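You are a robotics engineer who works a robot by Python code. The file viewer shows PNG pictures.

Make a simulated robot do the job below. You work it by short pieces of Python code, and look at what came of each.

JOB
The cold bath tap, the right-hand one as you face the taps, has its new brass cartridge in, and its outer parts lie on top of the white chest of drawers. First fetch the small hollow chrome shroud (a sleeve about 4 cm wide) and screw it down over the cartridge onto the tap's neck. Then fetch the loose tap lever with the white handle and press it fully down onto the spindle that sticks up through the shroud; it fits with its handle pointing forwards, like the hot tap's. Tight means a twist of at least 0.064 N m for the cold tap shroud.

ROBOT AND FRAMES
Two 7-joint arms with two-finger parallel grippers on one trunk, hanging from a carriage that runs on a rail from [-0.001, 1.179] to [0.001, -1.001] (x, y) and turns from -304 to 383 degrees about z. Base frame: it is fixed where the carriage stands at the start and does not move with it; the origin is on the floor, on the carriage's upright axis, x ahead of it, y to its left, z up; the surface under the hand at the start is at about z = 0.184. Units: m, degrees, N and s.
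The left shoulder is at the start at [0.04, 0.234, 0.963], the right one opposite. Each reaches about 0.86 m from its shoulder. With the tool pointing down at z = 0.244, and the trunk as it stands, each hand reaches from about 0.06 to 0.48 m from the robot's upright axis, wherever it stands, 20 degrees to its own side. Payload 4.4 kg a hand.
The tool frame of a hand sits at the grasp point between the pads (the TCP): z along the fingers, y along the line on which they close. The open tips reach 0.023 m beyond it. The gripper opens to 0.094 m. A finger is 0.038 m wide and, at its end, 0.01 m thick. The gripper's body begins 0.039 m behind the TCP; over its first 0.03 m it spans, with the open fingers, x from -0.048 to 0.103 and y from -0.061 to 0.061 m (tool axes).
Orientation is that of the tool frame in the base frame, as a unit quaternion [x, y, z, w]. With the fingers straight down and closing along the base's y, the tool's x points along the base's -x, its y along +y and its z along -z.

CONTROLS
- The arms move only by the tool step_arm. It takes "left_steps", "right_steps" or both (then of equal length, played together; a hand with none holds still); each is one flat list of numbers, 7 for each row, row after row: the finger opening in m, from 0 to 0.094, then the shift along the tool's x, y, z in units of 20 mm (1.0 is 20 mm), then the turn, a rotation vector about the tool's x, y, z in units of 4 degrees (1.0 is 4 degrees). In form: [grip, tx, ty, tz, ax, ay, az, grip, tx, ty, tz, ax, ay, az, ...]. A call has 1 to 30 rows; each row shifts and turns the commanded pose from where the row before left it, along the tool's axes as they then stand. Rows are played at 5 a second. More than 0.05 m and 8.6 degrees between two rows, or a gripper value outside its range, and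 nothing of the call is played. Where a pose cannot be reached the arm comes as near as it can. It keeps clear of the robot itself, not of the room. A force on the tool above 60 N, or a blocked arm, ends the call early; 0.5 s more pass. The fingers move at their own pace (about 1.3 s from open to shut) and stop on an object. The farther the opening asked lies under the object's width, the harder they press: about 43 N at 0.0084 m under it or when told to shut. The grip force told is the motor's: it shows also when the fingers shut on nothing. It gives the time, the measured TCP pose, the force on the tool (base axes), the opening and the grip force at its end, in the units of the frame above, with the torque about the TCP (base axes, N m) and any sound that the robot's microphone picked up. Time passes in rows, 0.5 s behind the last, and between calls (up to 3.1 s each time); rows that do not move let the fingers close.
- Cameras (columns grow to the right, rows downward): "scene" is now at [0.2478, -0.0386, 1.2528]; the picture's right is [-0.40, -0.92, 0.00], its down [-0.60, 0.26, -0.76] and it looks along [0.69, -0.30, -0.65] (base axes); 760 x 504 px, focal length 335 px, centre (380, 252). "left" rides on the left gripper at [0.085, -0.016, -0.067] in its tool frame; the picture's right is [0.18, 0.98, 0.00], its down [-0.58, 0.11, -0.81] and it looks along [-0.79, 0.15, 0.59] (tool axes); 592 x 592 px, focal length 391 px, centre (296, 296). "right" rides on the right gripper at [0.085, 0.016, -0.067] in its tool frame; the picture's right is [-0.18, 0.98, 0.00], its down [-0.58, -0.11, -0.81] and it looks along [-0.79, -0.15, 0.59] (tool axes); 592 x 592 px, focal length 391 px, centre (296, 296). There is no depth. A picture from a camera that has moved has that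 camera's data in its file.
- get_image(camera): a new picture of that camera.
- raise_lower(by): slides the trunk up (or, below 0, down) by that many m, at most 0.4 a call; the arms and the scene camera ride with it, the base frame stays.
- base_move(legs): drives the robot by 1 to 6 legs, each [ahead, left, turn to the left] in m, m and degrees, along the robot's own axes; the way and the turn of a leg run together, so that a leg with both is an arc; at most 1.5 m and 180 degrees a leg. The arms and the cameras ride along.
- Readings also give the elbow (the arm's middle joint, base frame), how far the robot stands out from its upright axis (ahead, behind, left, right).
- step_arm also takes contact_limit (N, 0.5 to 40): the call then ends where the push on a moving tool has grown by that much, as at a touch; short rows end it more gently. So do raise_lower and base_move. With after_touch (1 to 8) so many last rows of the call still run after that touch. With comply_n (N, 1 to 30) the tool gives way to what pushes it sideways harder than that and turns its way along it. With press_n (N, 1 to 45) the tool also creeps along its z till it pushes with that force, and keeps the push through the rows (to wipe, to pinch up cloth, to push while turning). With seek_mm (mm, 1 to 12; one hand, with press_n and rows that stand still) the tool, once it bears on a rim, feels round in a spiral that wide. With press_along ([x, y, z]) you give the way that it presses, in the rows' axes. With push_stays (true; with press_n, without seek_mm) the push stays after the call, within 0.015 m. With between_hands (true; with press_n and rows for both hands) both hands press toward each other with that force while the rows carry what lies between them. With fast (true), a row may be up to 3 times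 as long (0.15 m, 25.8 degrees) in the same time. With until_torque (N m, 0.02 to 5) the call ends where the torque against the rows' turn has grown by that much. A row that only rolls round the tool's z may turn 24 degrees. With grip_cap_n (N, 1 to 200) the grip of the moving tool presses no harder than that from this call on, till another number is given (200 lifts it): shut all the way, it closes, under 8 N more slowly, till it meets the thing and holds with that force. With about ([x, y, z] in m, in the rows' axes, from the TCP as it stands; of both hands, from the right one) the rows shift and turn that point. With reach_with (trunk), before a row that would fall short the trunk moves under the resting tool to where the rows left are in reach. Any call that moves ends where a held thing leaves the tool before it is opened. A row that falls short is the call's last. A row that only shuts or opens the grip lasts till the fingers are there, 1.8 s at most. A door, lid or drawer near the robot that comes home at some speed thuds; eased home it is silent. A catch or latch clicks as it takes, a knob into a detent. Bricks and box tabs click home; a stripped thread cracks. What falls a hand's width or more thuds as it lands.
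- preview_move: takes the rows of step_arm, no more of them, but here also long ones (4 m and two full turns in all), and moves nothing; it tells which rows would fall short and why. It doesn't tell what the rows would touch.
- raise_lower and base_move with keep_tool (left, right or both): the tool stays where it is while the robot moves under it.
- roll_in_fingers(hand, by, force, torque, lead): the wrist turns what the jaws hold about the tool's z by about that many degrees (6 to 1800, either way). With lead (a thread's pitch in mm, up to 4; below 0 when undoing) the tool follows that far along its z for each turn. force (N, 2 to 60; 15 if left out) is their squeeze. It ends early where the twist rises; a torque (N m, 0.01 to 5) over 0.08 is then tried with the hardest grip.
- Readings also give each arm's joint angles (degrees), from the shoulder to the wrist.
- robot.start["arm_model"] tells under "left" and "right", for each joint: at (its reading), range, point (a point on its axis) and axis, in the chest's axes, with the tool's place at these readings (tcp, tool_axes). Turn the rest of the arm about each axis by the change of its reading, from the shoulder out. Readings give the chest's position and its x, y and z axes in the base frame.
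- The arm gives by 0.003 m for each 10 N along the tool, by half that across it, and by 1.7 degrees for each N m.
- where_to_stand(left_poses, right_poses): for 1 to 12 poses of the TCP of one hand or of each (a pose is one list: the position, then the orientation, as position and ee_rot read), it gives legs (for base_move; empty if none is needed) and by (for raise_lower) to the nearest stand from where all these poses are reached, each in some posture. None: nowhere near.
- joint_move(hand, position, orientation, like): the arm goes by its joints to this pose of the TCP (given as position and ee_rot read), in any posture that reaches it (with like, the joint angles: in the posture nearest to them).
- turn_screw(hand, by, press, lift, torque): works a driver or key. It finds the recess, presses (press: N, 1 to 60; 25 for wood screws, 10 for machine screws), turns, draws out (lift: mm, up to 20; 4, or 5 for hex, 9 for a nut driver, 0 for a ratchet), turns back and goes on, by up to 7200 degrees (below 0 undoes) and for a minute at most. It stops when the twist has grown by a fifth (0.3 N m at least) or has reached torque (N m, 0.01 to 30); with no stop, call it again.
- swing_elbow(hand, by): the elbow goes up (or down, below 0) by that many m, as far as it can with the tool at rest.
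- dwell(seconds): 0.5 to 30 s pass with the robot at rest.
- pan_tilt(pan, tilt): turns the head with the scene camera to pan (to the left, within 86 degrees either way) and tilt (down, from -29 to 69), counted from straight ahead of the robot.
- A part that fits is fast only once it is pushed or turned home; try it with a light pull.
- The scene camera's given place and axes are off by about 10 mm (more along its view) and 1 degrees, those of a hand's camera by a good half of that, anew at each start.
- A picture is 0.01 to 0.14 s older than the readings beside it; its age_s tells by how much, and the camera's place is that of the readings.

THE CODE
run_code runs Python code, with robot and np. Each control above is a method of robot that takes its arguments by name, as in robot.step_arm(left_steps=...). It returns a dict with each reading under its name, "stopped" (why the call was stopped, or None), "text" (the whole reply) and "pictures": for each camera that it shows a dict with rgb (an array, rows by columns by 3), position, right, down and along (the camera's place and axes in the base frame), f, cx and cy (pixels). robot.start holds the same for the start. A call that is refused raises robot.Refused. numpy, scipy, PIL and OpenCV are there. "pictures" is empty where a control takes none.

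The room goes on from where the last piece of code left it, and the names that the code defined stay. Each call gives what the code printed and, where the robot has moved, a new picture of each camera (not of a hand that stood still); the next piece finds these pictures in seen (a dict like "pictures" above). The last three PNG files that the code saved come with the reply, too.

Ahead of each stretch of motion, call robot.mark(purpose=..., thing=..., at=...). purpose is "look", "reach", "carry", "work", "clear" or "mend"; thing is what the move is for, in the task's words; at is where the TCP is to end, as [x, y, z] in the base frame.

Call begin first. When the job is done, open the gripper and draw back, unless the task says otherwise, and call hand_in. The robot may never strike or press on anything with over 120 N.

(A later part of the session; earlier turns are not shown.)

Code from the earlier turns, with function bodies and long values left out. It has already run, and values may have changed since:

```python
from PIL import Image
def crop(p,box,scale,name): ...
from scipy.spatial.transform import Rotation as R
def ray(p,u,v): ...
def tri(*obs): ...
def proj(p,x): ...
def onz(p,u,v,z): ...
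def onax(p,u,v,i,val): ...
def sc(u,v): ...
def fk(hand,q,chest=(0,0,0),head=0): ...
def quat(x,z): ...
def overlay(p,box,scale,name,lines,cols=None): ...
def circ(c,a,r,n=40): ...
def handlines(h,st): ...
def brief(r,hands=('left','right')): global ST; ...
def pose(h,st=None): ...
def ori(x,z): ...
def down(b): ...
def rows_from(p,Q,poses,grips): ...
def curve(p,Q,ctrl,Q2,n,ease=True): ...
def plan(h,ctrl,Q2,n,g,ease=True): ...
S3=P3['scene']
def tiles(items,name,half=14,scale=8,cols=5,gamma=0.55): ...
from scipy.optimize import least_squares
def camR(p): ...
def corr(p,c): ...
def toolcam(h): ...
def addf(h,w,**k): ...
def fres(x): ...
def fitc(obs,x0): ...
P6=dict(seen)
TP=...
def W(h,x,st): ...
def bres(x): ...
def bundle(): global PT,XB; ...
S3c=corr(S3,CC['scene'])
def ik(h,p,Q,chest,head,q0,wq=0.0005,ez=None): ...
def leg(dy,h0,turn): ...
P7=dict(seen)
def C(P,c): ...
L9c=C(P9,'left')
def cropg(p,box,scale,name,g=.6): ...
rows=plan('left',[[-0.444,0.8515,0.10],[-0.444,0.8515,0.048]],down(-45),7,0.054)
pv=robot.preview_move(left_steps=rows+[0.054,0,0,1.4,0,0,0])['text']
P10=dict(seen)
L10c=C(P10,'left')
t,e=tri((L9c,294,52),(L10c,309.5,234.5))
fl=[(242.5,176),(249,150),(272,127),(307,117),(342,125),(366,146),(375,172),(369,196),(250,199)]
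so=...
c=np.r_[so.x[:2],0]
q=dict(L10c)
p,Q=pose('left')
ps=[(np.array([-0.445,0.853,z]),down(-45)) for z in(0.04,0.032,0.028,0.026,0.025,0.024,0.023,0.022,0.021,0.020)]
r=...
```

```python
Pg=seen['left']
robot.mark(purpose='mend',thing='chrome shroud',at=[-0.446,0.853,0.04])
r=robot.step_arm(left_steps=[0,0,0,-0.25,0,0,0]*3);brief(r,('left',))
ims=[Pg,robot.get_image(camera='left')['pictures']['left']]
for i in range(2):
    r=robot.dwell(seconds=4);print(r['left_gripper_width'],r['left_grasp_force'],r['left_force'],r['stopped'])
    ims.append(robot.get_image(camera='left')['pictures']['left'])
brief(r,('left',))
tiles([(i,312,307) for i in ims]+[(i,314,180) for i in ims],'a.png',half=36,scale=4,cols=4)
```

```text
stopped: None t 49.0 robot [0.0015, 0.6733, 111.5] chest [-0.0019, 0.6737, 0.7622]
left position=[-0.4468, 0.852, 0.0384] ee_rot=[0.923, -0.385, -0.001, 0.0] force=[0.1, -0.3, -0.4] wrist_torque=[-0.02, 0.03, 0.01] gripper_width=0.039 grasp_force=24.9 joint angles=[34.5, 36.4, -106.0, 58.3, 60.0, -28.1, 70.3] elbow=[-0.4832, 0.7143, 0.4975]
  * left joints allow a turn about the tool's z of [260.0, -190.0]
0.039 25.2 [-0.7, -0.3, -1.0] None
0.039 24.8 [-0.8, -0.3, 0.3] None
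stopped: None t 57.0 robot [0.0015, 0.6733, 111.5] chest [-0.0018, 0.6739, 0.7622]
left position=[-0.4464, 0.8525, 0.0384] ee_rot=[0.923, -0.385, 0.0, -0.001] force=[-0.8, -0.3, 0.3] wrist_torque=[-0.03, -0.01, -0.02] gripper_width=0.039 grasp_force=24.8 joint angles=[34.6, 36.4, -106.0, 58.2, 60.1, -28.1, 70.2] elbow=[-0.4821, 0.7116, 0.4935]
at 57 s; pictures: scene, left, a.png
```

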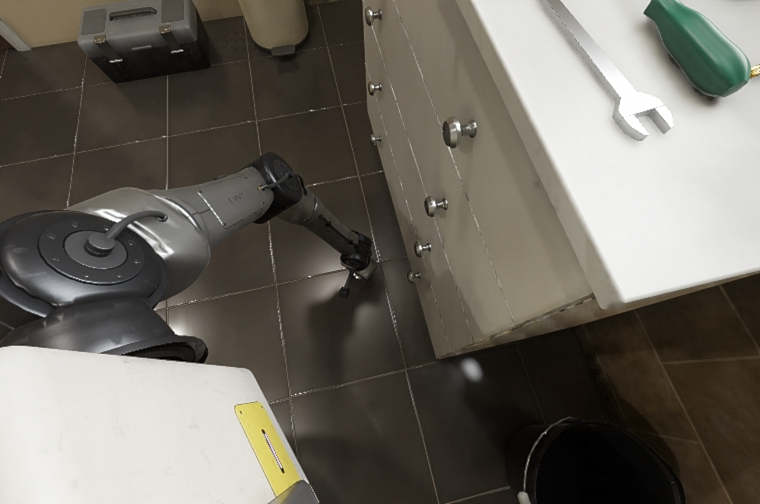

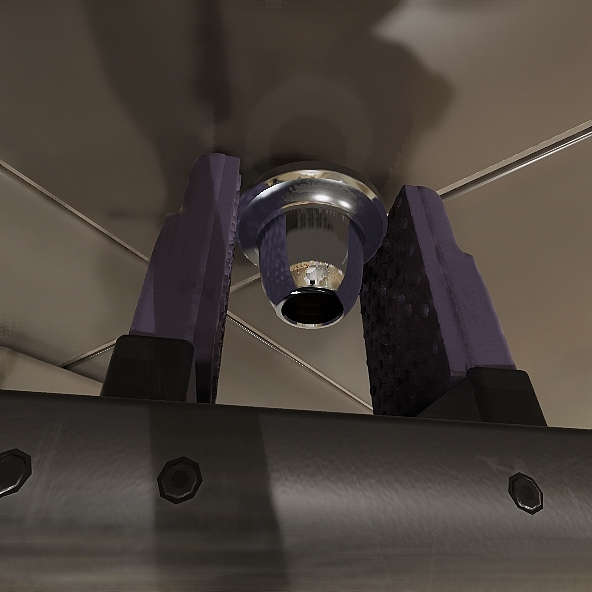

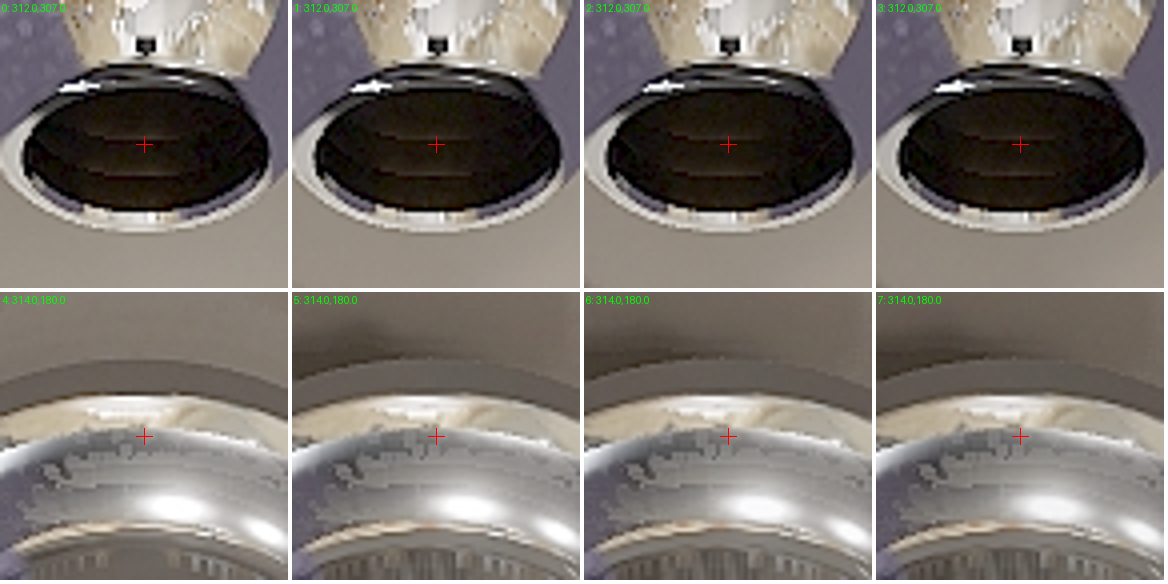

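```python
robot.mark(purpose='carry',thing='chrome shroud',at=[-0.446,0.85,0.98])
r=robot.raise_lower(by=0.4);brief(r,('left',))
if r['stopped'] is None and r['left_gripper_width']>0.037:
    rows=plan('left',[[-0.49,0.82,0.72],[-0.446,0.85,0.98]],down(-45),20,0.0)
    pv=robot.preview_move(left_steps=rows)['text'];print(pv)
    if pv.startswith('every'):
        r=robot.step_arm(left_steps=rows);brief(r,('left',))
```

```text
stopped: None t 62.2 robot [0.0015, 0.6733, 111.5] chest [-0.0021, 0.6741, 1.1627]
left position=[-0.4458, 0.8528, 0.4383] ee_rot=[0.923, -0.385, 0.0, -0.001] force=[-0.5, 0.2, -0.3] wrist_torque=[0.03, -0.02, 0.01] gripper_width=0.039 grasp_force=25.3 joint angles=[34.7, 36.2, -106.4, 57.9, 60.4, -27.8, 70.1] elbow=[-0.4804, 0.7137, 0.8927]
every row is in reach
stopped: None t 66.7 robot [0.0015, 0.6733, 111.5] chest [-0.0005, 0.6737, 1.1609]
left position=[-0.4472, 0.8506, 0.9792] ee_rot=[0.924, -0.383, 0.001, 0.0] force=[-0.6, 0.6, -0.5] wrist_torque=[-0.03, -0.01, 0.02] gripper_width=0.039 grasp_force=24.9 joint angles=[81.4, 82.3, -85.0, 138.2, 86.7, -88.6, 79.3] elbow=[-0.6042, 0.5639, 1.1501]
  * left joints allow a turn about the tool's z of [250.0, -90.0]
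at 67 s; pictures: scene, right, left
```

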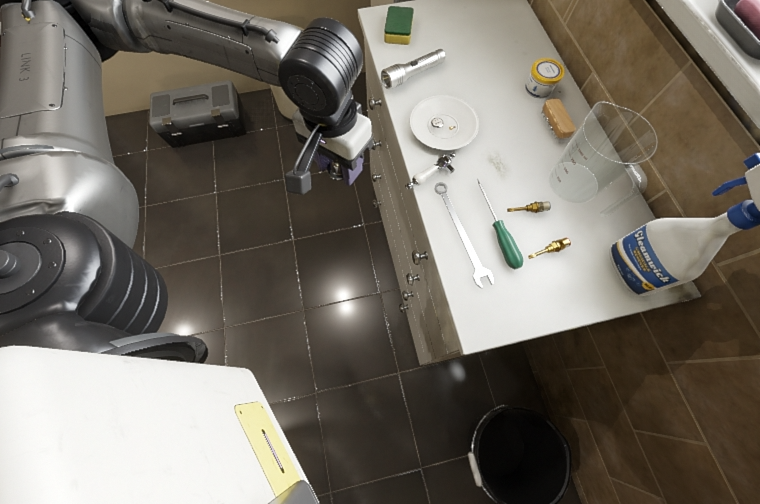

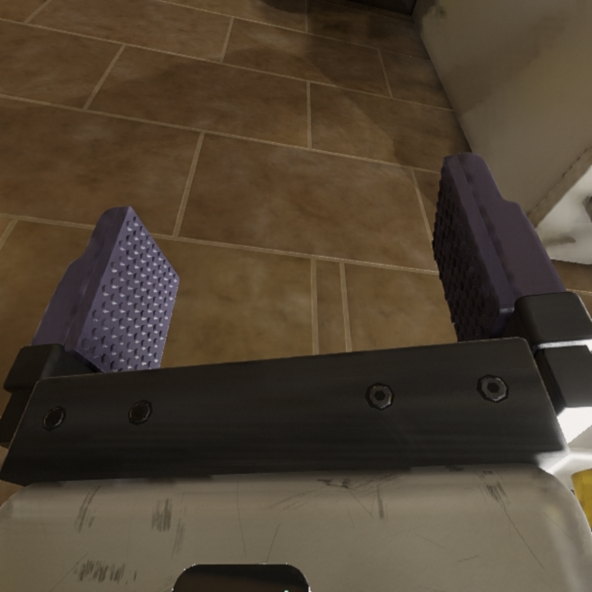

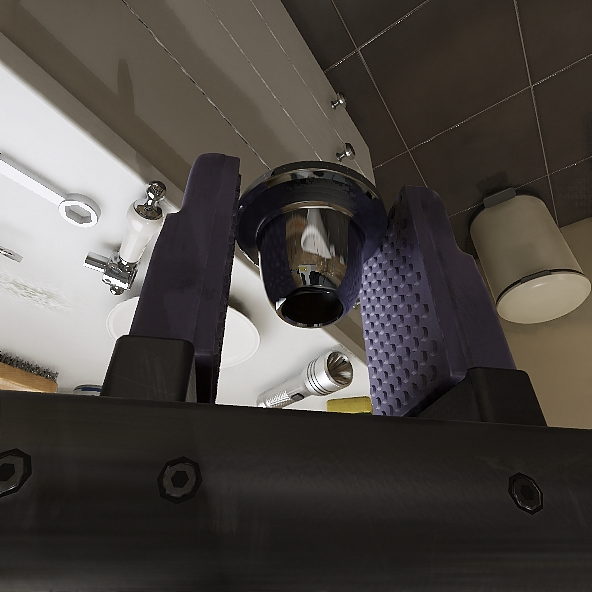

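```python
P11=dict(seen);ST11=ST;L11c=C(P11,'left');L7c=C(P7,'left');L6c=C(P6,'left')
print('finial',tri((L11c,156,190),(L7c,428,146),(S3c,305.3,334.8)))
print('stem',tri((L11c,86,260),(L6c,545,152)))
print('tail',tri((L11c,116.5,289.5),(L6c,549,186)))
print('ring',tri((L11c,79,212),(L6c,570.5,96.5),(L7c,352,169)))
robot.mark(purpose='reach',thing='tap lever with the white handle',at=[-0.479,1.011,0.853])
r=robot.base_move(legs=[leg(-0.05,111.5,43.5)]);brief(r,('left',))
if r['stopped'] is None:
    r=robot.pan_tilt(pan=-15,tilt=52);brief(r,('right',))
```

```text
finial (array([-0.4673,  0.979 ,  0.8313]), [0.0002, 0.0008, 0.0008])
stem (array([-0.4794,  1.0758,  0.834 ]), [0.0007, 0.0007])
tail (array([-0.5158,  1.0876,  0.8354]), [0.0004, 0.0004])
ring (array([-0.4509,  1.0429,  0.8263]), [0.0006, 0.0009, 0.0014])
stopped: None t 69.1 robot [-0.0031, 0.6216, 154.5] chest [-0.0005, 0.6248, 1.1619]
left position=[-0.4499, 0.4533, 0.979] ee_rot=[1.0, -0.021, 0.0, 0.0] force=[0.0, -0.7, -0.6] wrist_torque=[0.0, 0.02, 0.04] gripper_width=0.039 grasp_force=25.0 joint angles=[81.3, 82.2, -85.0, 138.1, 86.6, -88.5, 79.3] elbow=[-0.3707, 0.1346, 1.1499]
stopped: None t 70.9 robot [-0.003, 0.6215, 154.5] chest [-0.0002, 0.6245, 1.1619]
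right position=[-0.2213, 1.1541, 1.093] ee_rot=[0.975, -0.221, 0.0, 0.0] force=[-0.8, -0.3, -0.4] wrist_torque=[0.01, 0.01, 0.0] gripper_width=0.0939 grasp_force=0.2 joint angles=[66.3, 67.1, -44.3, 116.2, 92.2, -115.2, 45.8] elbow=[0.0681, 1.2277, 1.1149]
at 71 s; pictures: scene, right, left
```

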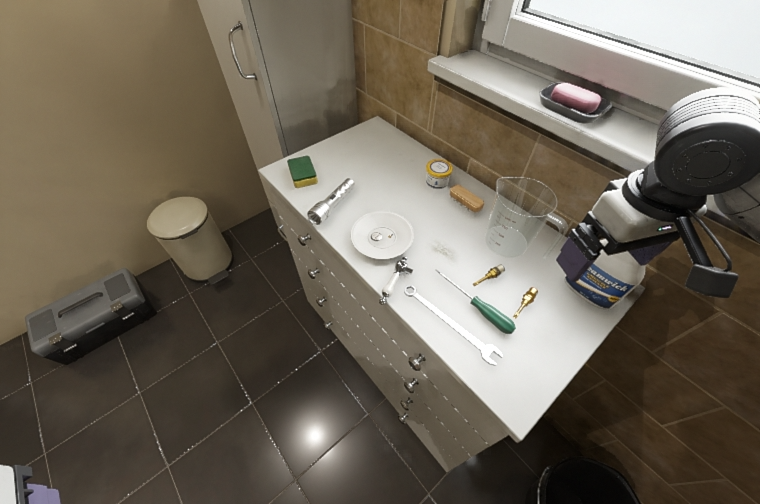

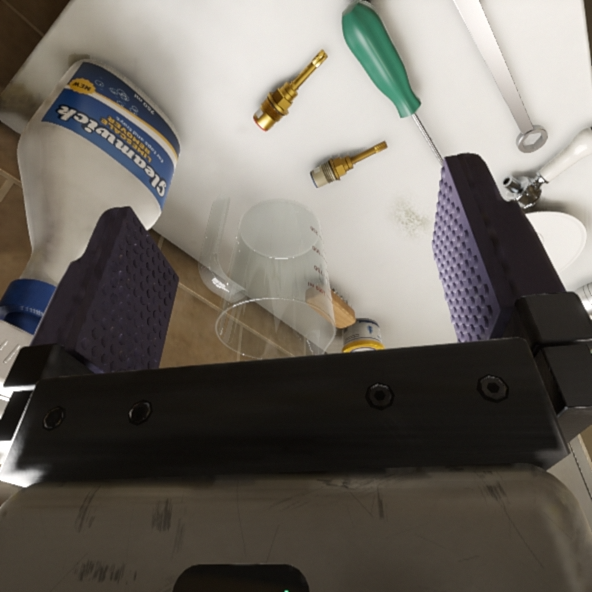

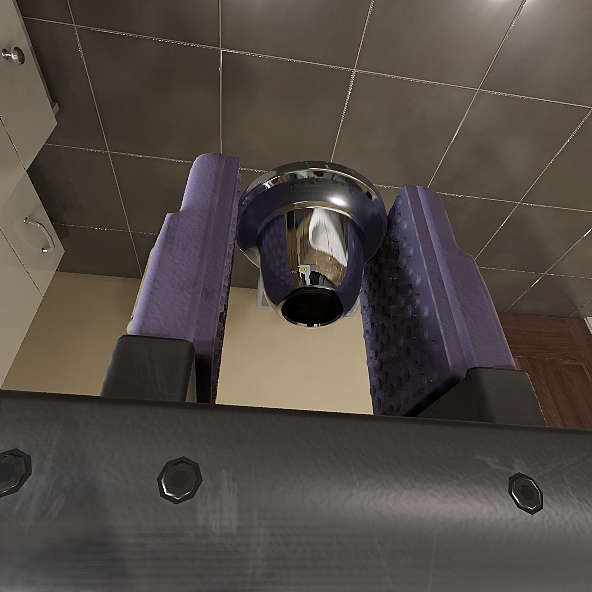

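```python
P12=dict(seen);ST12=ST
HUB=np.array([-0.5054,1.0642,0.8345]);U=np.array([0.408,-0.913,0])
A=HUB+U*0.035;A[2]=0.895
rows=plan('right',[[-0.40,1.04,1.06],[A[0],A[1],1.0],A],down(114),23,0.04)
pv=robot.preview_move(right_steps=rows)['text'];print(pv)
if pv.startswith('every'):
    robot.mark(purpose='reach',thing='tap lever with the white handle',at=[-0.483,1.014,0.847])
    r=robot.step_arm(right_steps=rows);brief(r)
```

```text
every row is in reach
stopped: None t 76.0 robot [-0.003, 0.6215, 154.5] chest [-0.0002, 0.6245, 1.1619]
left position=[-0.4486, 0.4524, 0.9793] ee_rot=[1.0, -0.021, 0.0, 0.0] force=[0.7, 0.3, 0.9] wrist_torque=[-0.02, 0.0, 0.0] gripper_width=0.039 grasp_force=25.6 joint angles=[81.3, 82.3, -85.0, 138.1, 86.6, -88.5, 79.3] elbow=[-0.3718, 0.1342, 1.1497]
right position=[-0.4903, 1.0337, 0.895] ee_rot=[0.547, 0.837, 0.001, 0.001] force=[-0.3, 0.3, -0.4] wrist_torque=[0.0, 0.0, 0.01] gripper_width=0.0396 grasp_force=0.1 joint angles=[75.9, 26.9, -83.5, 75.3, 77.9, -87.0, -91.5] elbow=[-0.1782, 1.1297, 1.0788]
  * right joints allow a turn about the tool's z of [270.0, -80.0]
at 76 s; pictures: scene, right
```

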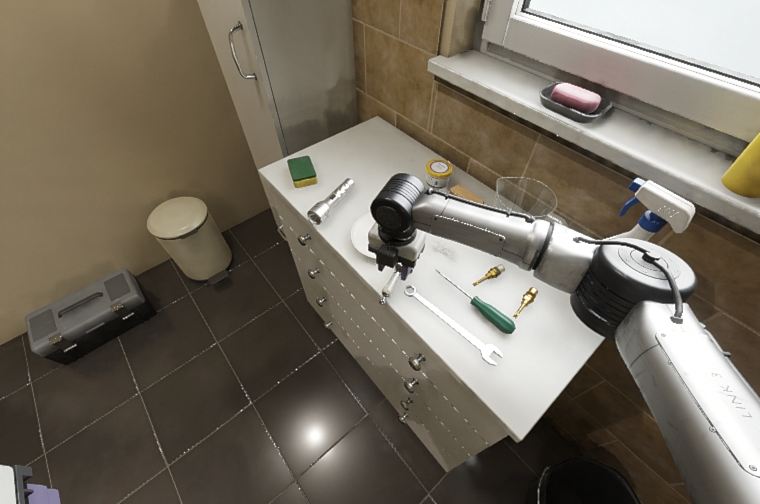

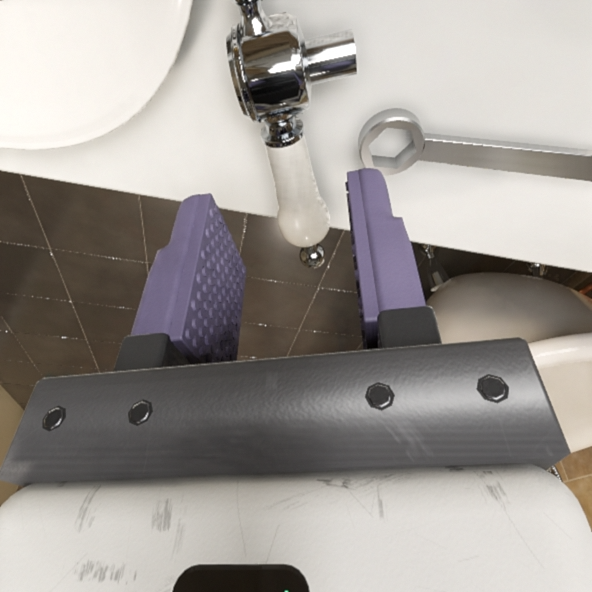

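```python
P13=dict(seen);ST13=ST;R13=P13['right'];R12=P12['right']
addf('right',.0398,B=((157.5,250),(402.5,217.5)),F=((212,194),(359,169.5)),A=((246,268),None))
TP['ring']+=[('left',P11['left'],79,212),('left',P7['left'],352,169),('right',R12,533,139.5),('right',R13,392,143.5),('scene',P12['scene'],410.5,290.5)]
TP['finial']=[('left',P11['left'],156,190),('left',P7['left'],428,146),('right',R13,312.5,255.5),('scene',S3,305.3,334.8)]
TP['stem']+=[('left',P11['left'],86,260),('right',R13,354,52.5)]
TP['cart']+=[('right',R12,324,53),('left',P7['left'],87,93)]
bundle()
R13c=C(P13,'right')
for n,uv in dict(stemtip=(354,52.5),stemroot=(305,61.5),hubtop=(234,74),tailneck=(250,12),collar=(281,131),h1=(287,160),bulge=(303.5,219),fin=(312.5,255.5)).items(): print(n,onz(R13c,*uv,0.8335))
w=lambda a,b:np.linalg.norm(onz(R13c,*a,.8335)-onz(R13c,*b,.8335))
print('bulge',w((277,223),(330,215)),'neck',w((265,146),(303,140)),'stem',w((352,31),(356,73)))
crop(R13,(200,0,440,280),4,'a.png')
```

```text
left [-0.0031 -0.0005  0.0129] [-0.0251 -0.18   -0.0685]
right [ 0.0032  0.0019 -0.0076] [ 0.3094 -0.2739 -0.0792]
scene [ 0.0002 -0.0012 -0.0007] [ 0.1957  0.0351 -0.5225]
shroud [-0.5012  1.2081  0.8528] [[0.0, -0.3], [1.0, -0.0], [-1.1, 0.0], [0.4, -0.3], [-1.7, 0.3]]
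ring [-0.4514  1.0451  0.8242] [[-0.6, 0.1], [1.3, -0.1], [0.5, -0.3], [0.8, -1.5], [-1.7, 1.1], [0.2, -0.1], [-1.5, 1.2], [0.4, 0.1]]
dtip [-0.4511  1.1199  0.8333] [[0.7, -0.0], [0.8, 0.1], [-0.2, 0.2]]
stem [-0.4793  1.077   0.8333] [[0.0, 0.2], [1.3, -0.1], [-0.3, -0.5], [-0.0, -1.6], [-0.3, 0.2]]
cart [-0.2709  1.1632  0.8238] [[0.0, 0.3], [0.4, 0.3], [0.3, -1.3], [0.4, 1.1]]
corner [-0.1319  1.4372  0.82  ] [[-0.8, -2.1], [0.2, -1.1], [-0.0, 0.1]]
spindle [ 0.6898 -0.3011  0.7327] [[-0.1, 0.8], [-0.5, 1.4]]
hottip [ 0.5909 -0.1317  0.7329] [[0.1, 0.5], [-0.2, 0.7]]
screw [-0.5986  1.1101  0.8215] [[0.0, -0.1], [0.0, -0.0]]
finial [-0.4673  0.9807  0.8304] [[-0.7, -0.4], [0.1, -0.2], [-1.2, 0.4], [0.7, 0.1]]
stemtip [-0.4792  1.0771  0.8335]
stemroot [-0.4934  1.0712  0.8335]
hubtop [-0.5149  1.0623  0.8335]
tailneck [-0.5121  1.0805  0.8335]
collar [-0.4962  1.0464  0.8335]
h1 [-0.4916  1.0351  0.8335]
bulge [-0.478   1.0069  0.8335]
fin [-0.4678  0.9844  0.8335]
bulge 0.024349971823241542 neck 0.014495431283372447 stem 0.012195906910343694
at 76 s; pictures: a.png
```

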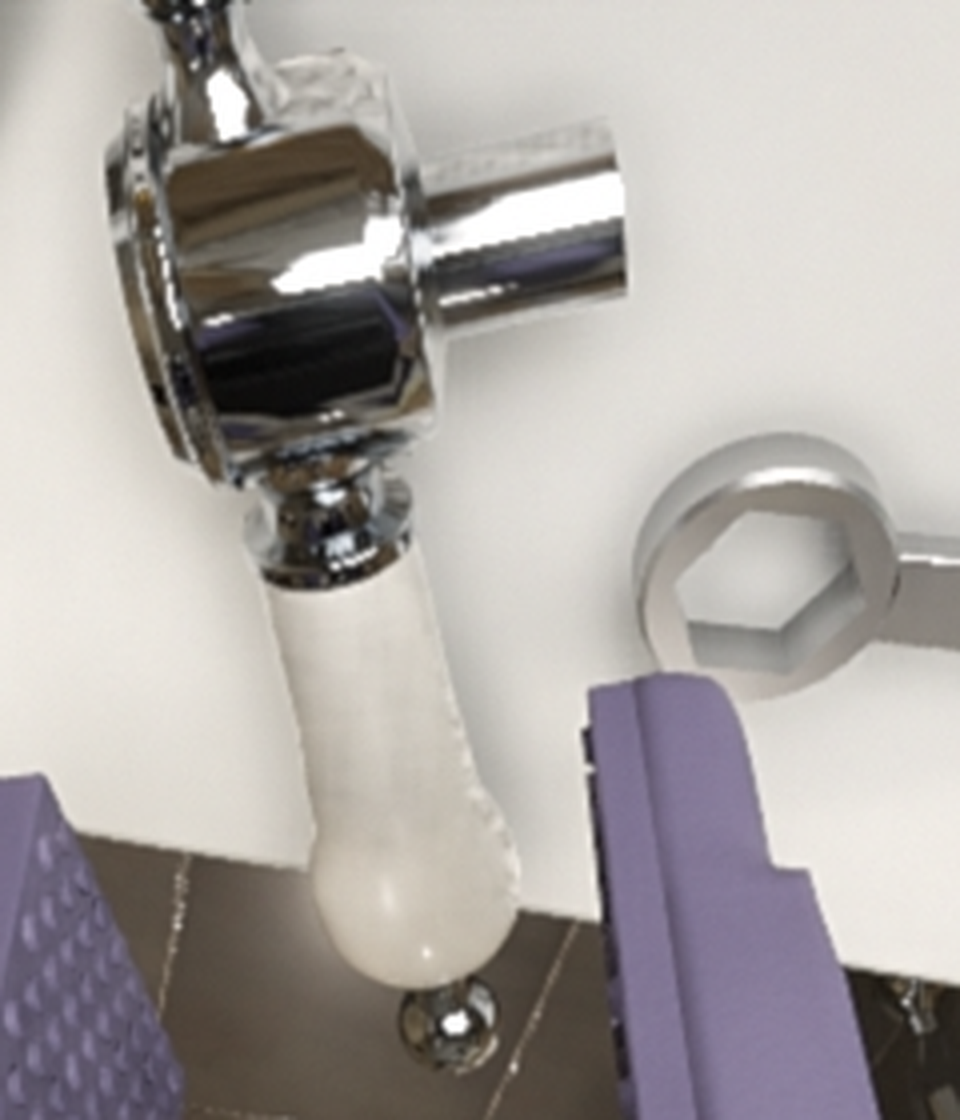

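```python
HUB=np.array([-0.5055,1.0665,0.8335]);U=np.array([np.cos(np.radians(-65.5)),np.sin(np.radians(-65.5)),0])
G=HUB+U*0.058;G[2]=0.845
robot.mark(purpose='reach',thing='tap lever with the white handle',at=G.tolist())
rows=plan('right',[G+[0,0,0.04],G+[0,0,0.025],G],down(114.5),8,0.0305)
r=robot.step_arm(right_steps=rows,contact_limit=3);brief(r,('right',))
```

```text
stopped: None t 78.7 robot [-0.003, 0.6215, 154.5] chest [-0.0001, 0.6245, 1.1619]
right position=[-0.4819, 1.0122, 0.8459] ee_rot=[0.539, 0.842, 0.001, 0.002] force=[-0.8, 0.2, -0.2] wrist_torque=[0.0, -0.02, 0.0] gripper_width=0.0306 grasp_force=0.0 joint angles=[71.6, 26.0, -84.8, 76.3, 74.7, -83.4, -90.1] elbow=[-0.1787, 1.1206, 1.0548]
  * right joints allow a turn about the tool's z of [290.0, -80.0]
at 79 s; pictures: scene, right
```

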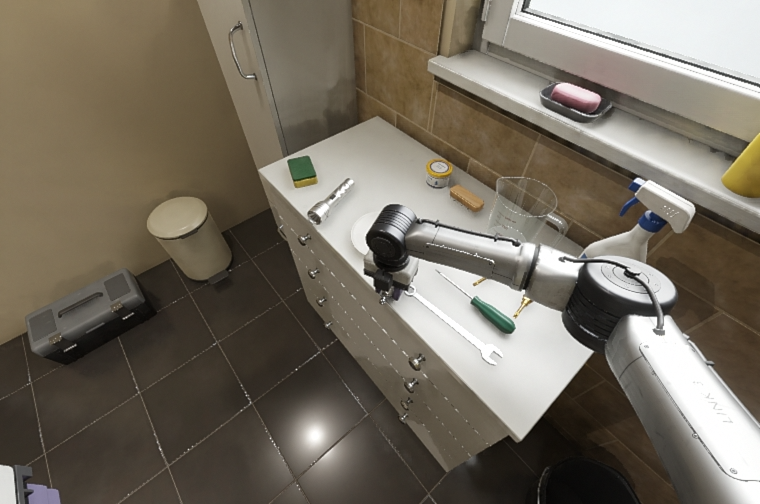

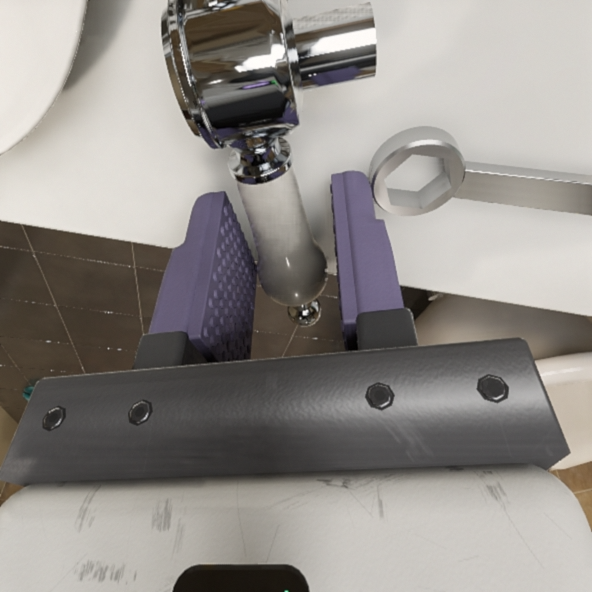

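```python
P14=dict(seen);ST14=ST
robot.mark(purpose='reach',thing='tap lever with the white handle',at=G.tolist())
r=robot.step_arm(right_steps=[0,0,0,0,0,0,0]*2);brief(r,('right',))
ims=[P14['right'],robot.get_image(camera='right')['pictures']['right']]
if r['right_gripper_width']>0.015:
    robot.mark(purpose='carry',thing='tap lever with the white handle',at=[G[0],G[1],0.865])
    r=robot.step_arm(right_steps=[0,0,0,-0.33,0,0,0]*3);brief(r,('right',))
    ims.append(robot.get_image(camera='right')['pictures']['right'])
    r=robot.dwell(seconds=4);brief(r,('right',))
    ims.append(robot.get_image(camera='right')['pictures']['right'])
Image.fromarray(np.hstack([np.asarray(i['rgb'])[0:350,140:420] for i in ims]).astype(np.uint8)).save('a.png')
```

```text
stopped: None t 79.7 robot [-0.003, 0.6215, 154.5] chest [-0.0002, 0.6245, 1.1619]
right position=[-0.4817, 1.0136, 0.8453] ee_rot=[0.538, 0.843, 0.002, -0.003] force=[-0.1, 0.5, 0.4] wrist_torque=[-0.02, -0.04, 0.01] gripper_width=0.0227 grasp_force=43.4 joint angles=[71.6, 26.1, -84.9, 76.5, 74.3, -83.2, -89.9] elbow=[-0.1742, 1.1207, 1.0576]
  * right joints allow a turn about the tool's z of [290.0, -80.0]
stopped: None t 80.5 robot [-0.003, 0.6215, 154.5] chest [-0.0002, 0.6246, 1.1619]
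right position=[-0.4821, 1.0139, 0.8639] ee_rot=[0.539, 0.842, 0.001, -0.002] force=[-0.3, 0.4, -0.7] wrist_torque=[-0.03, -0.02, 0.02] gripper_width=0.0227 grasp_force=43.2 joint angles=[72.9, 26.7, -84.1, 78.0, 75.1, -85.0, -89.3] elbow=[-0.1744, 1.1253, 1.0631]
  * right joints allow a turn about the tool's z of [280.0, -80.0]
stopped: None t 84.5 robot [-0.003, 0.6215, 154.5] chest [-0.0001, 0.6245, 1.1619]
right position=[-0.4817, 1.0125, 0.8638] ee_rot=[0.539, 0.842, 0.0, -0.003] force=[-0.5, 0.1, -1.1] wrist_torque=[-0.04, -0.01, 0.03] gripper_width=0.0227 grasp_force=43.1 joint angles=[72.9, 26.6, -84.1, 78.0, 75.2, -85.0, -89.2] elbow=[-0.1755, 1.1235, 1.0623]
at 85 s; pictures: scene, right, a.png
```

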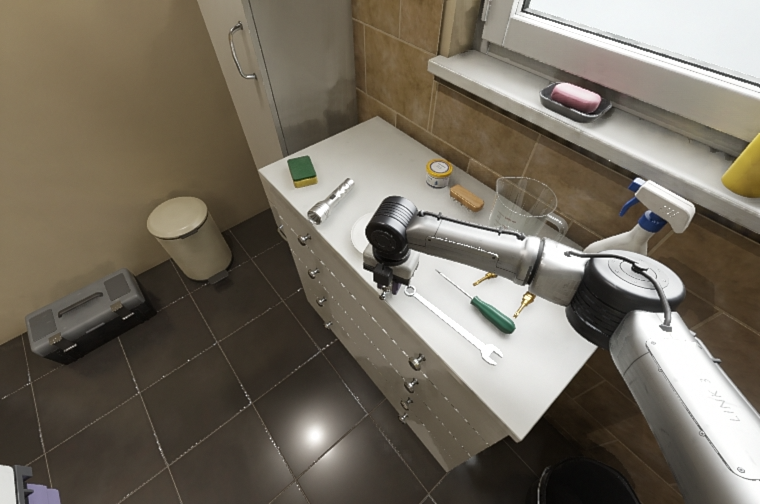

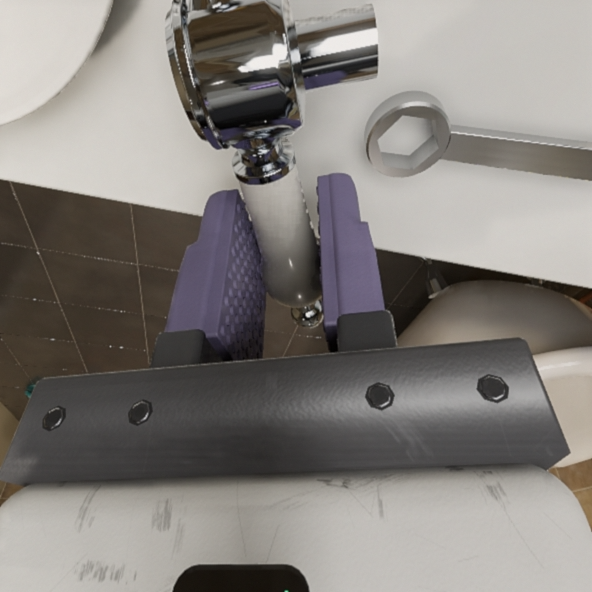

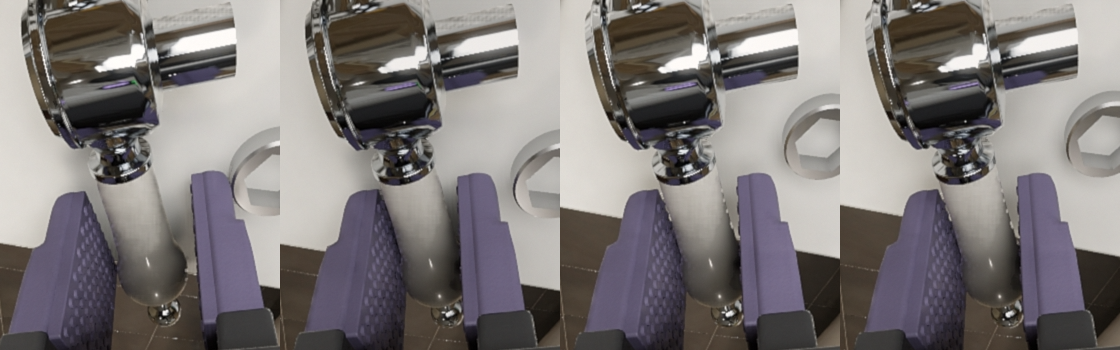

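```python
P15=dict(seen);ST15=ST
R14c=C(P14,'right');R13c=C(P13,'right')
p14,Q14=pose('right',ST14)
for n,a,b in[('stemtip',(354.7,52),(375,39.5)),('fin',(312.5,255.5),(304.5,311)),('ring',(392,143.5),(420,178))]:
    x,e=tri((R13c,*a),(R14c,*b));print(n,x,e,Q14.inv().apply(x-p14))
hd=154.5;H=R.from_euler('z',hd,degrees=True);ch=np.array(ST['chest position'])
pr=ch+H.apply([0.47,-0.15,-0.16]);Qr=H*ori([1,0,0],[0,1,0])
qq=ik('right',pr,Qr,ch,hd,[60,40,-68,100,-25,30,-10]);print(pr,qq)
q1=ik('right',np.array([-0.44,0.99,0.97]),down(114.5),ch,hd,ST['right_joint angles']);print(q1)
for t in np.linspace(0,1,7):
    tcp,T,pts,_=fk('right',q1[0]*(1-t)+qq[0]*t,ch,hd);print(tcp,T[:,2],pts[3])
```

```text
stemtip [-0.4741  1.0694  0.8111] [0.0, 0.0] [0.0488 0.0309 0.0348]
fin [-0.4685  0.9844  0.8337] [0.0007, 0.0007] [-0.0308  0.0005  0.0123]
ring [-0.4526  1.0468  0.8275] [0.0008, 0.0008] [0.0192 0.041  0.0185]
[-0.3597  0.9622  1.0019] (array([ 53.,  57., -69., 108., -17.,  42.,  -6.]), 0.0, array([0.021 , 1.2041, 1.0347]))
(array([ 80.,  32., -80.,  94.,  82., -95., -79.]), 0.0, array([-0.1568,  1.1523,  1.1095]))
[-0.4416  0.9873  0.9724] [-0.0012 -0.0041 -1.    ] [-0.1588  1.1508  1.1093]
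[-0.4918  1.0096  0.9607] [-0.4338 -0.0222 -0.9007] [-0.1322  1.1647  1.088 ]
[-0.5232  1.0271  0.9768] [-0.7674 -0.0562 -0.6387] [-0.1035  1.1764  1.0696]
[-0.5251  1.0288  1.0057] [-0.9349 -0.1743 -0.3093] [-0.0731  1.186   1.0547]
[-0.4951  1.0114  1.0278] [-0.9174 -0.3963 -0.0363] [-0.0417  1.1937  1.0436]
[-0.4367  0.9828  1.0268] [-0.7353 -0.6733  0.078 ] [-0.0096  1.1996  1.0364]
[-0.3575  0.9598  0.9974] [-0.4308 -0.9025 -0.0008] [0.0223 1.2038 1.0334]
at 85 s; pictures: none, as the robot has not moved
```

```python
robot.mark(purpose='carry',thing='tap lever with the white handle',at=pr.tolist())
r=robot.step_arm(right_steps=plan('right',[[-0.48,1.012,0.93],[-0.44,0.99,0.98]],down(114.5),6,0.0));brief(r,('right',))
if r['stopped'] is None:
    r=robot.joint_move(hand='right',position=pr.tolist(),orientation=Qr.as_quat().tolist(),like=qq[0].tolist());brief(r)
```

```text
stopped: None t 86.1 robot [-0.003, 0.6215, 154.5] chest [-0.0, 0.6245, 1.1619]
right position=[-0.4403, 0.9915, 0.9816] ee_rot=[0.538, 0.843, 0.0, 0.001] force=[-0.1, 0.7, -1.0] wrist_torque=[-0.05, 0.01, 0.01] gripper_width=0.0227 grasp_force=43.0 joint angles=[80.0, 32.2, -78.6, 94.2, 82.1, -96.6, -79.7] elbow=[-0.1578, 1.152, 1.1091]
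  * right joints allow a turn about the tool's z of [250.0, -90.0]
stopped: None t 91.3 robot [-0.003, 0.6215, 154.5] chest [-0.0001, 0.6244, 1.1619]
left position=[-0.4484, 0.4523, 0.9792] ee_rot=[1.0, -0.019, 0.001, 0.0] force=[0.6, -0.1, -1.2] wrist_torque=[0.01, -0.01, 0.0] gripper_width=0.039 grasp_force=24.9 joint angles=[82.1, 82.3, -85.9, 138.1, 86.6, -88.4, 79.3] elbow=[-0.3718, 0.1342, 1.1497]
right position=[-0.3597, 0.9612, 1.0026] ee_rot=[-0.155, -0.69, 0.69, 0.154] force=[-0.7, -0.4, -0.5] wrist_torque=[0.02, -0.03, 0.0] gripper_width=0.0227 grasp_force=43.5 joint angles=[57.5, 57.4, -73.9, 107.8, -13.3, 41.7, -8.9] elbow=[0.0183, 1.2086, 1.0474]
at 91 s; pictures: scene, right
```

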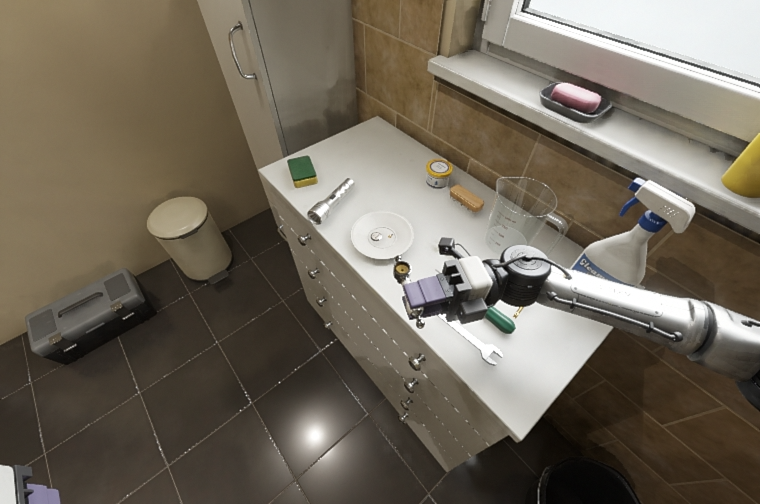

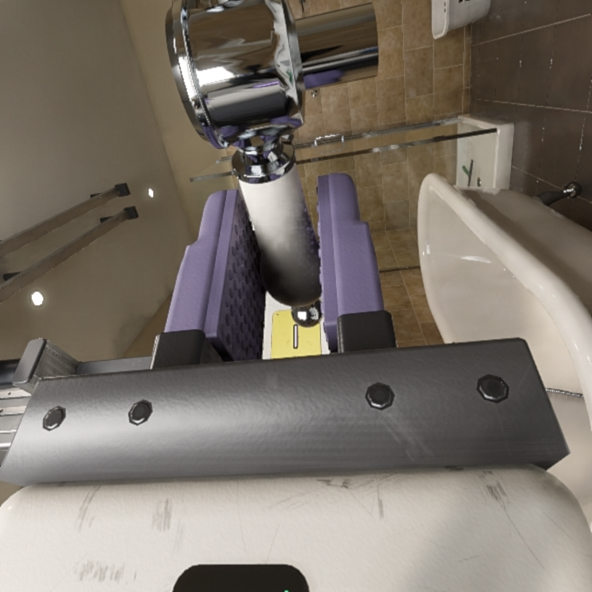

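```python
P16=dict(seen);ST16=ST
robot.mark(purpose='carry',thing='chrome shroud',at=[0.69,-0.301,0.70])
r=robot.base_move(legs=[leg(-1.09,154.5,-154.5)]);brief(r)
if r['stopped'] is None:
    r=robot.raise_lower(by=-0.17);brief(r,())
    r=robot.pan_tilt(pan=12,tilt=48);brief(r)
```

```text
Traceback (most recent call last):
  File "code37", line 4, in <module>
    r=robot.base_move(legs=[leg(-1.09,154.5,-154.5)]);brief(r)
Refused: leg 1 is longer than a leg can be; nothing moved
at 91 s; pictures: scene
```

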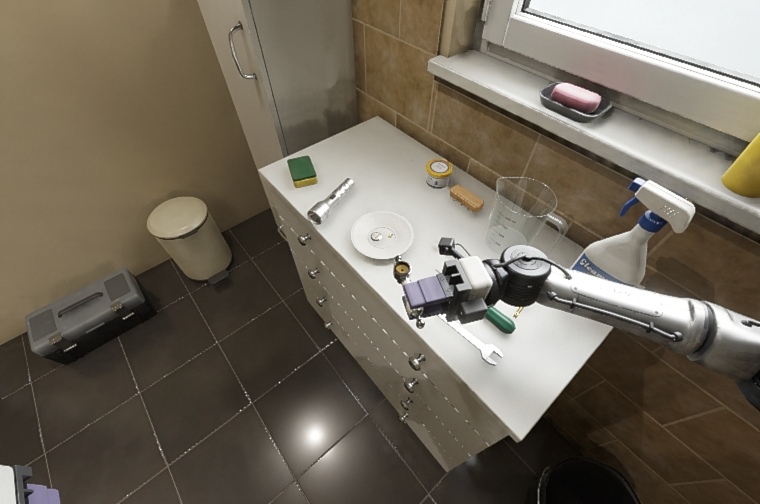

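```python
robot.mark(purpose='carry',thing='chrome shroud',at=[0.69,-0.301,0.70])
r=robot.base_move(legs=[leg(-0.363,154.5-51.5*i,-51.5) for i in range(3)]);brief(r)
if r['stopped'] is None and abs(r['robot x, y, heading'][2])<10:
    r=robot.raise_lower(by=-0.17);brief(r,())
    r=robot.pan_tilt(pan=12,tilt=48);brief(r)
```

```text
stopped: None t 99.0 robot [0.0003, -0.4578, -1.5] chest [0.0012, -0.4583, 1.1618]
left position=[0.3375, -0.1169, 0.9779] ee_rot=[-0.192, 0.981, 0.0, -0.001] force=[-0.2, 0.3, -0.3] wrist_torque=[0.03, 0.0, 0.01] gripper_width=0.039 grasp_force=25.6 joint angles=[82.1, 82.3, -85.9, 138.1, 86.6, -88.3, 79.3] elbow=[0.1335, 0.1354, 1.1508]
right position=[0.466, -0.618, 1.0014] ee_rot=[0.708, -0.006, 0.006, -0.706] force=[0.0, 0.5, -1.2] wrist_torque=[-0.01, 0.05, -0.02] gripper_width=0.0227 grasp_force=42.8 joint angles=[57.5, 57.4, -73.9, 107.7, -13.3, 41.8, -8.9] elbow=[0.224, -0.9987, 1.0432]
stopped: None t 101.6 robot [0.0003, -0.458, -1.5] chest [0.0001, -0.4594, 0.9921]
stopped: None t 102.9 robot [0.0003, -0.458, -1.5] chest [0.0001, -0.4596, 0.992]
left position=[0.3374, -0.1189, 0.8103] ee_rot=[-0.191, 0.982, -0.001, -0.001] force=[-0.1, 0.4, 0.4] wrist_torque=[-0.04, 0.0, -0.03] gripper_width=0.039 grasp_force=25.2 joint angles=[82.4, 82.2, -86.2, 138.2, 86.7, -88.4, 79.4] elbow=[0.1353, 0.1372, 0.981]
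right position=[0.4665, -0.62, 0.8323] ee_rot=[0.708, -0.006, 0.007, -0.706] force=[0.3, 0.7, -1.6] wrist_torque=[-0.05, 0.04, 0.0] gripper_width=0.0227 grasp_force=42.5 joint angles=[57.2, 57.4, -73.5, 107.7, -13.6, 41.8, -8.6] elbow=[0.2272, -0.9976, 0.8748]
at 103 s; pictures: scene, right, left
```

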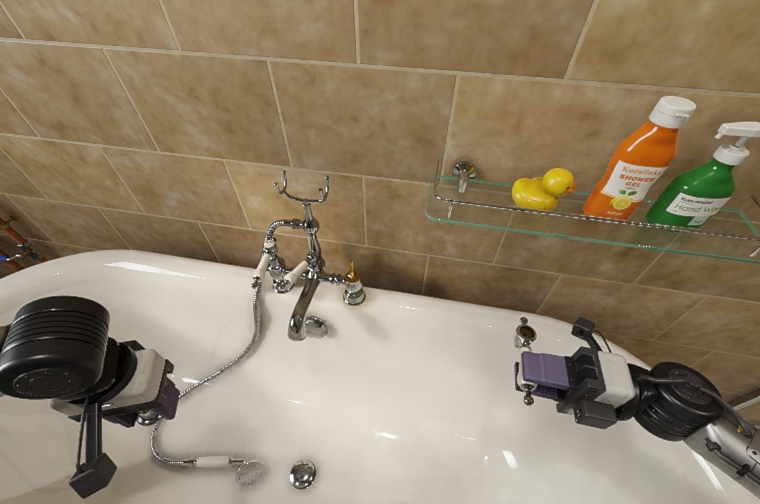

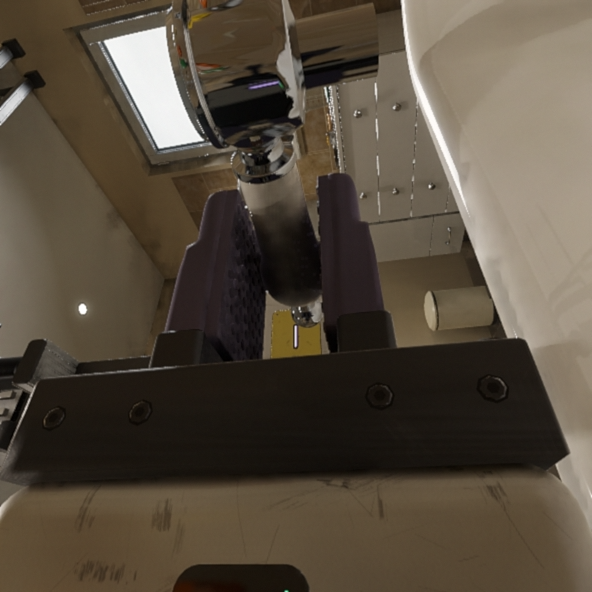

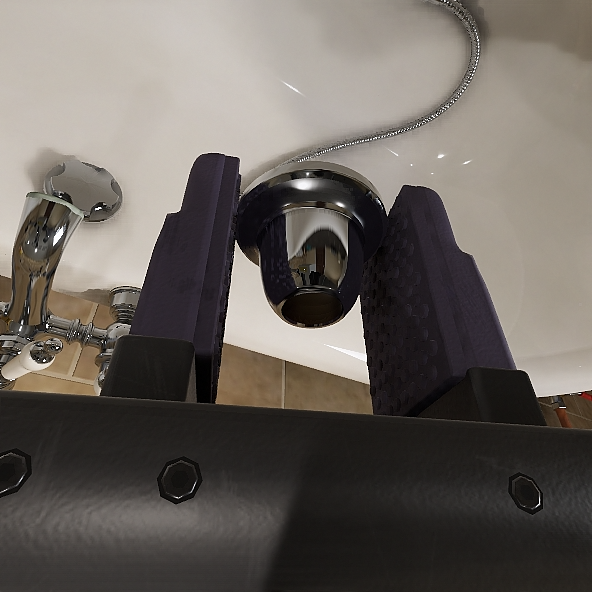

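```python
P17=dict(seen);ST17=ST;S17=P17['scene']
crop(S17,(245,160,385,320),7,'a.png');crop(S17,(500,300,740,450),5,'b.png')
```

```text
at 103 s; pictures: a.png, b.png
```

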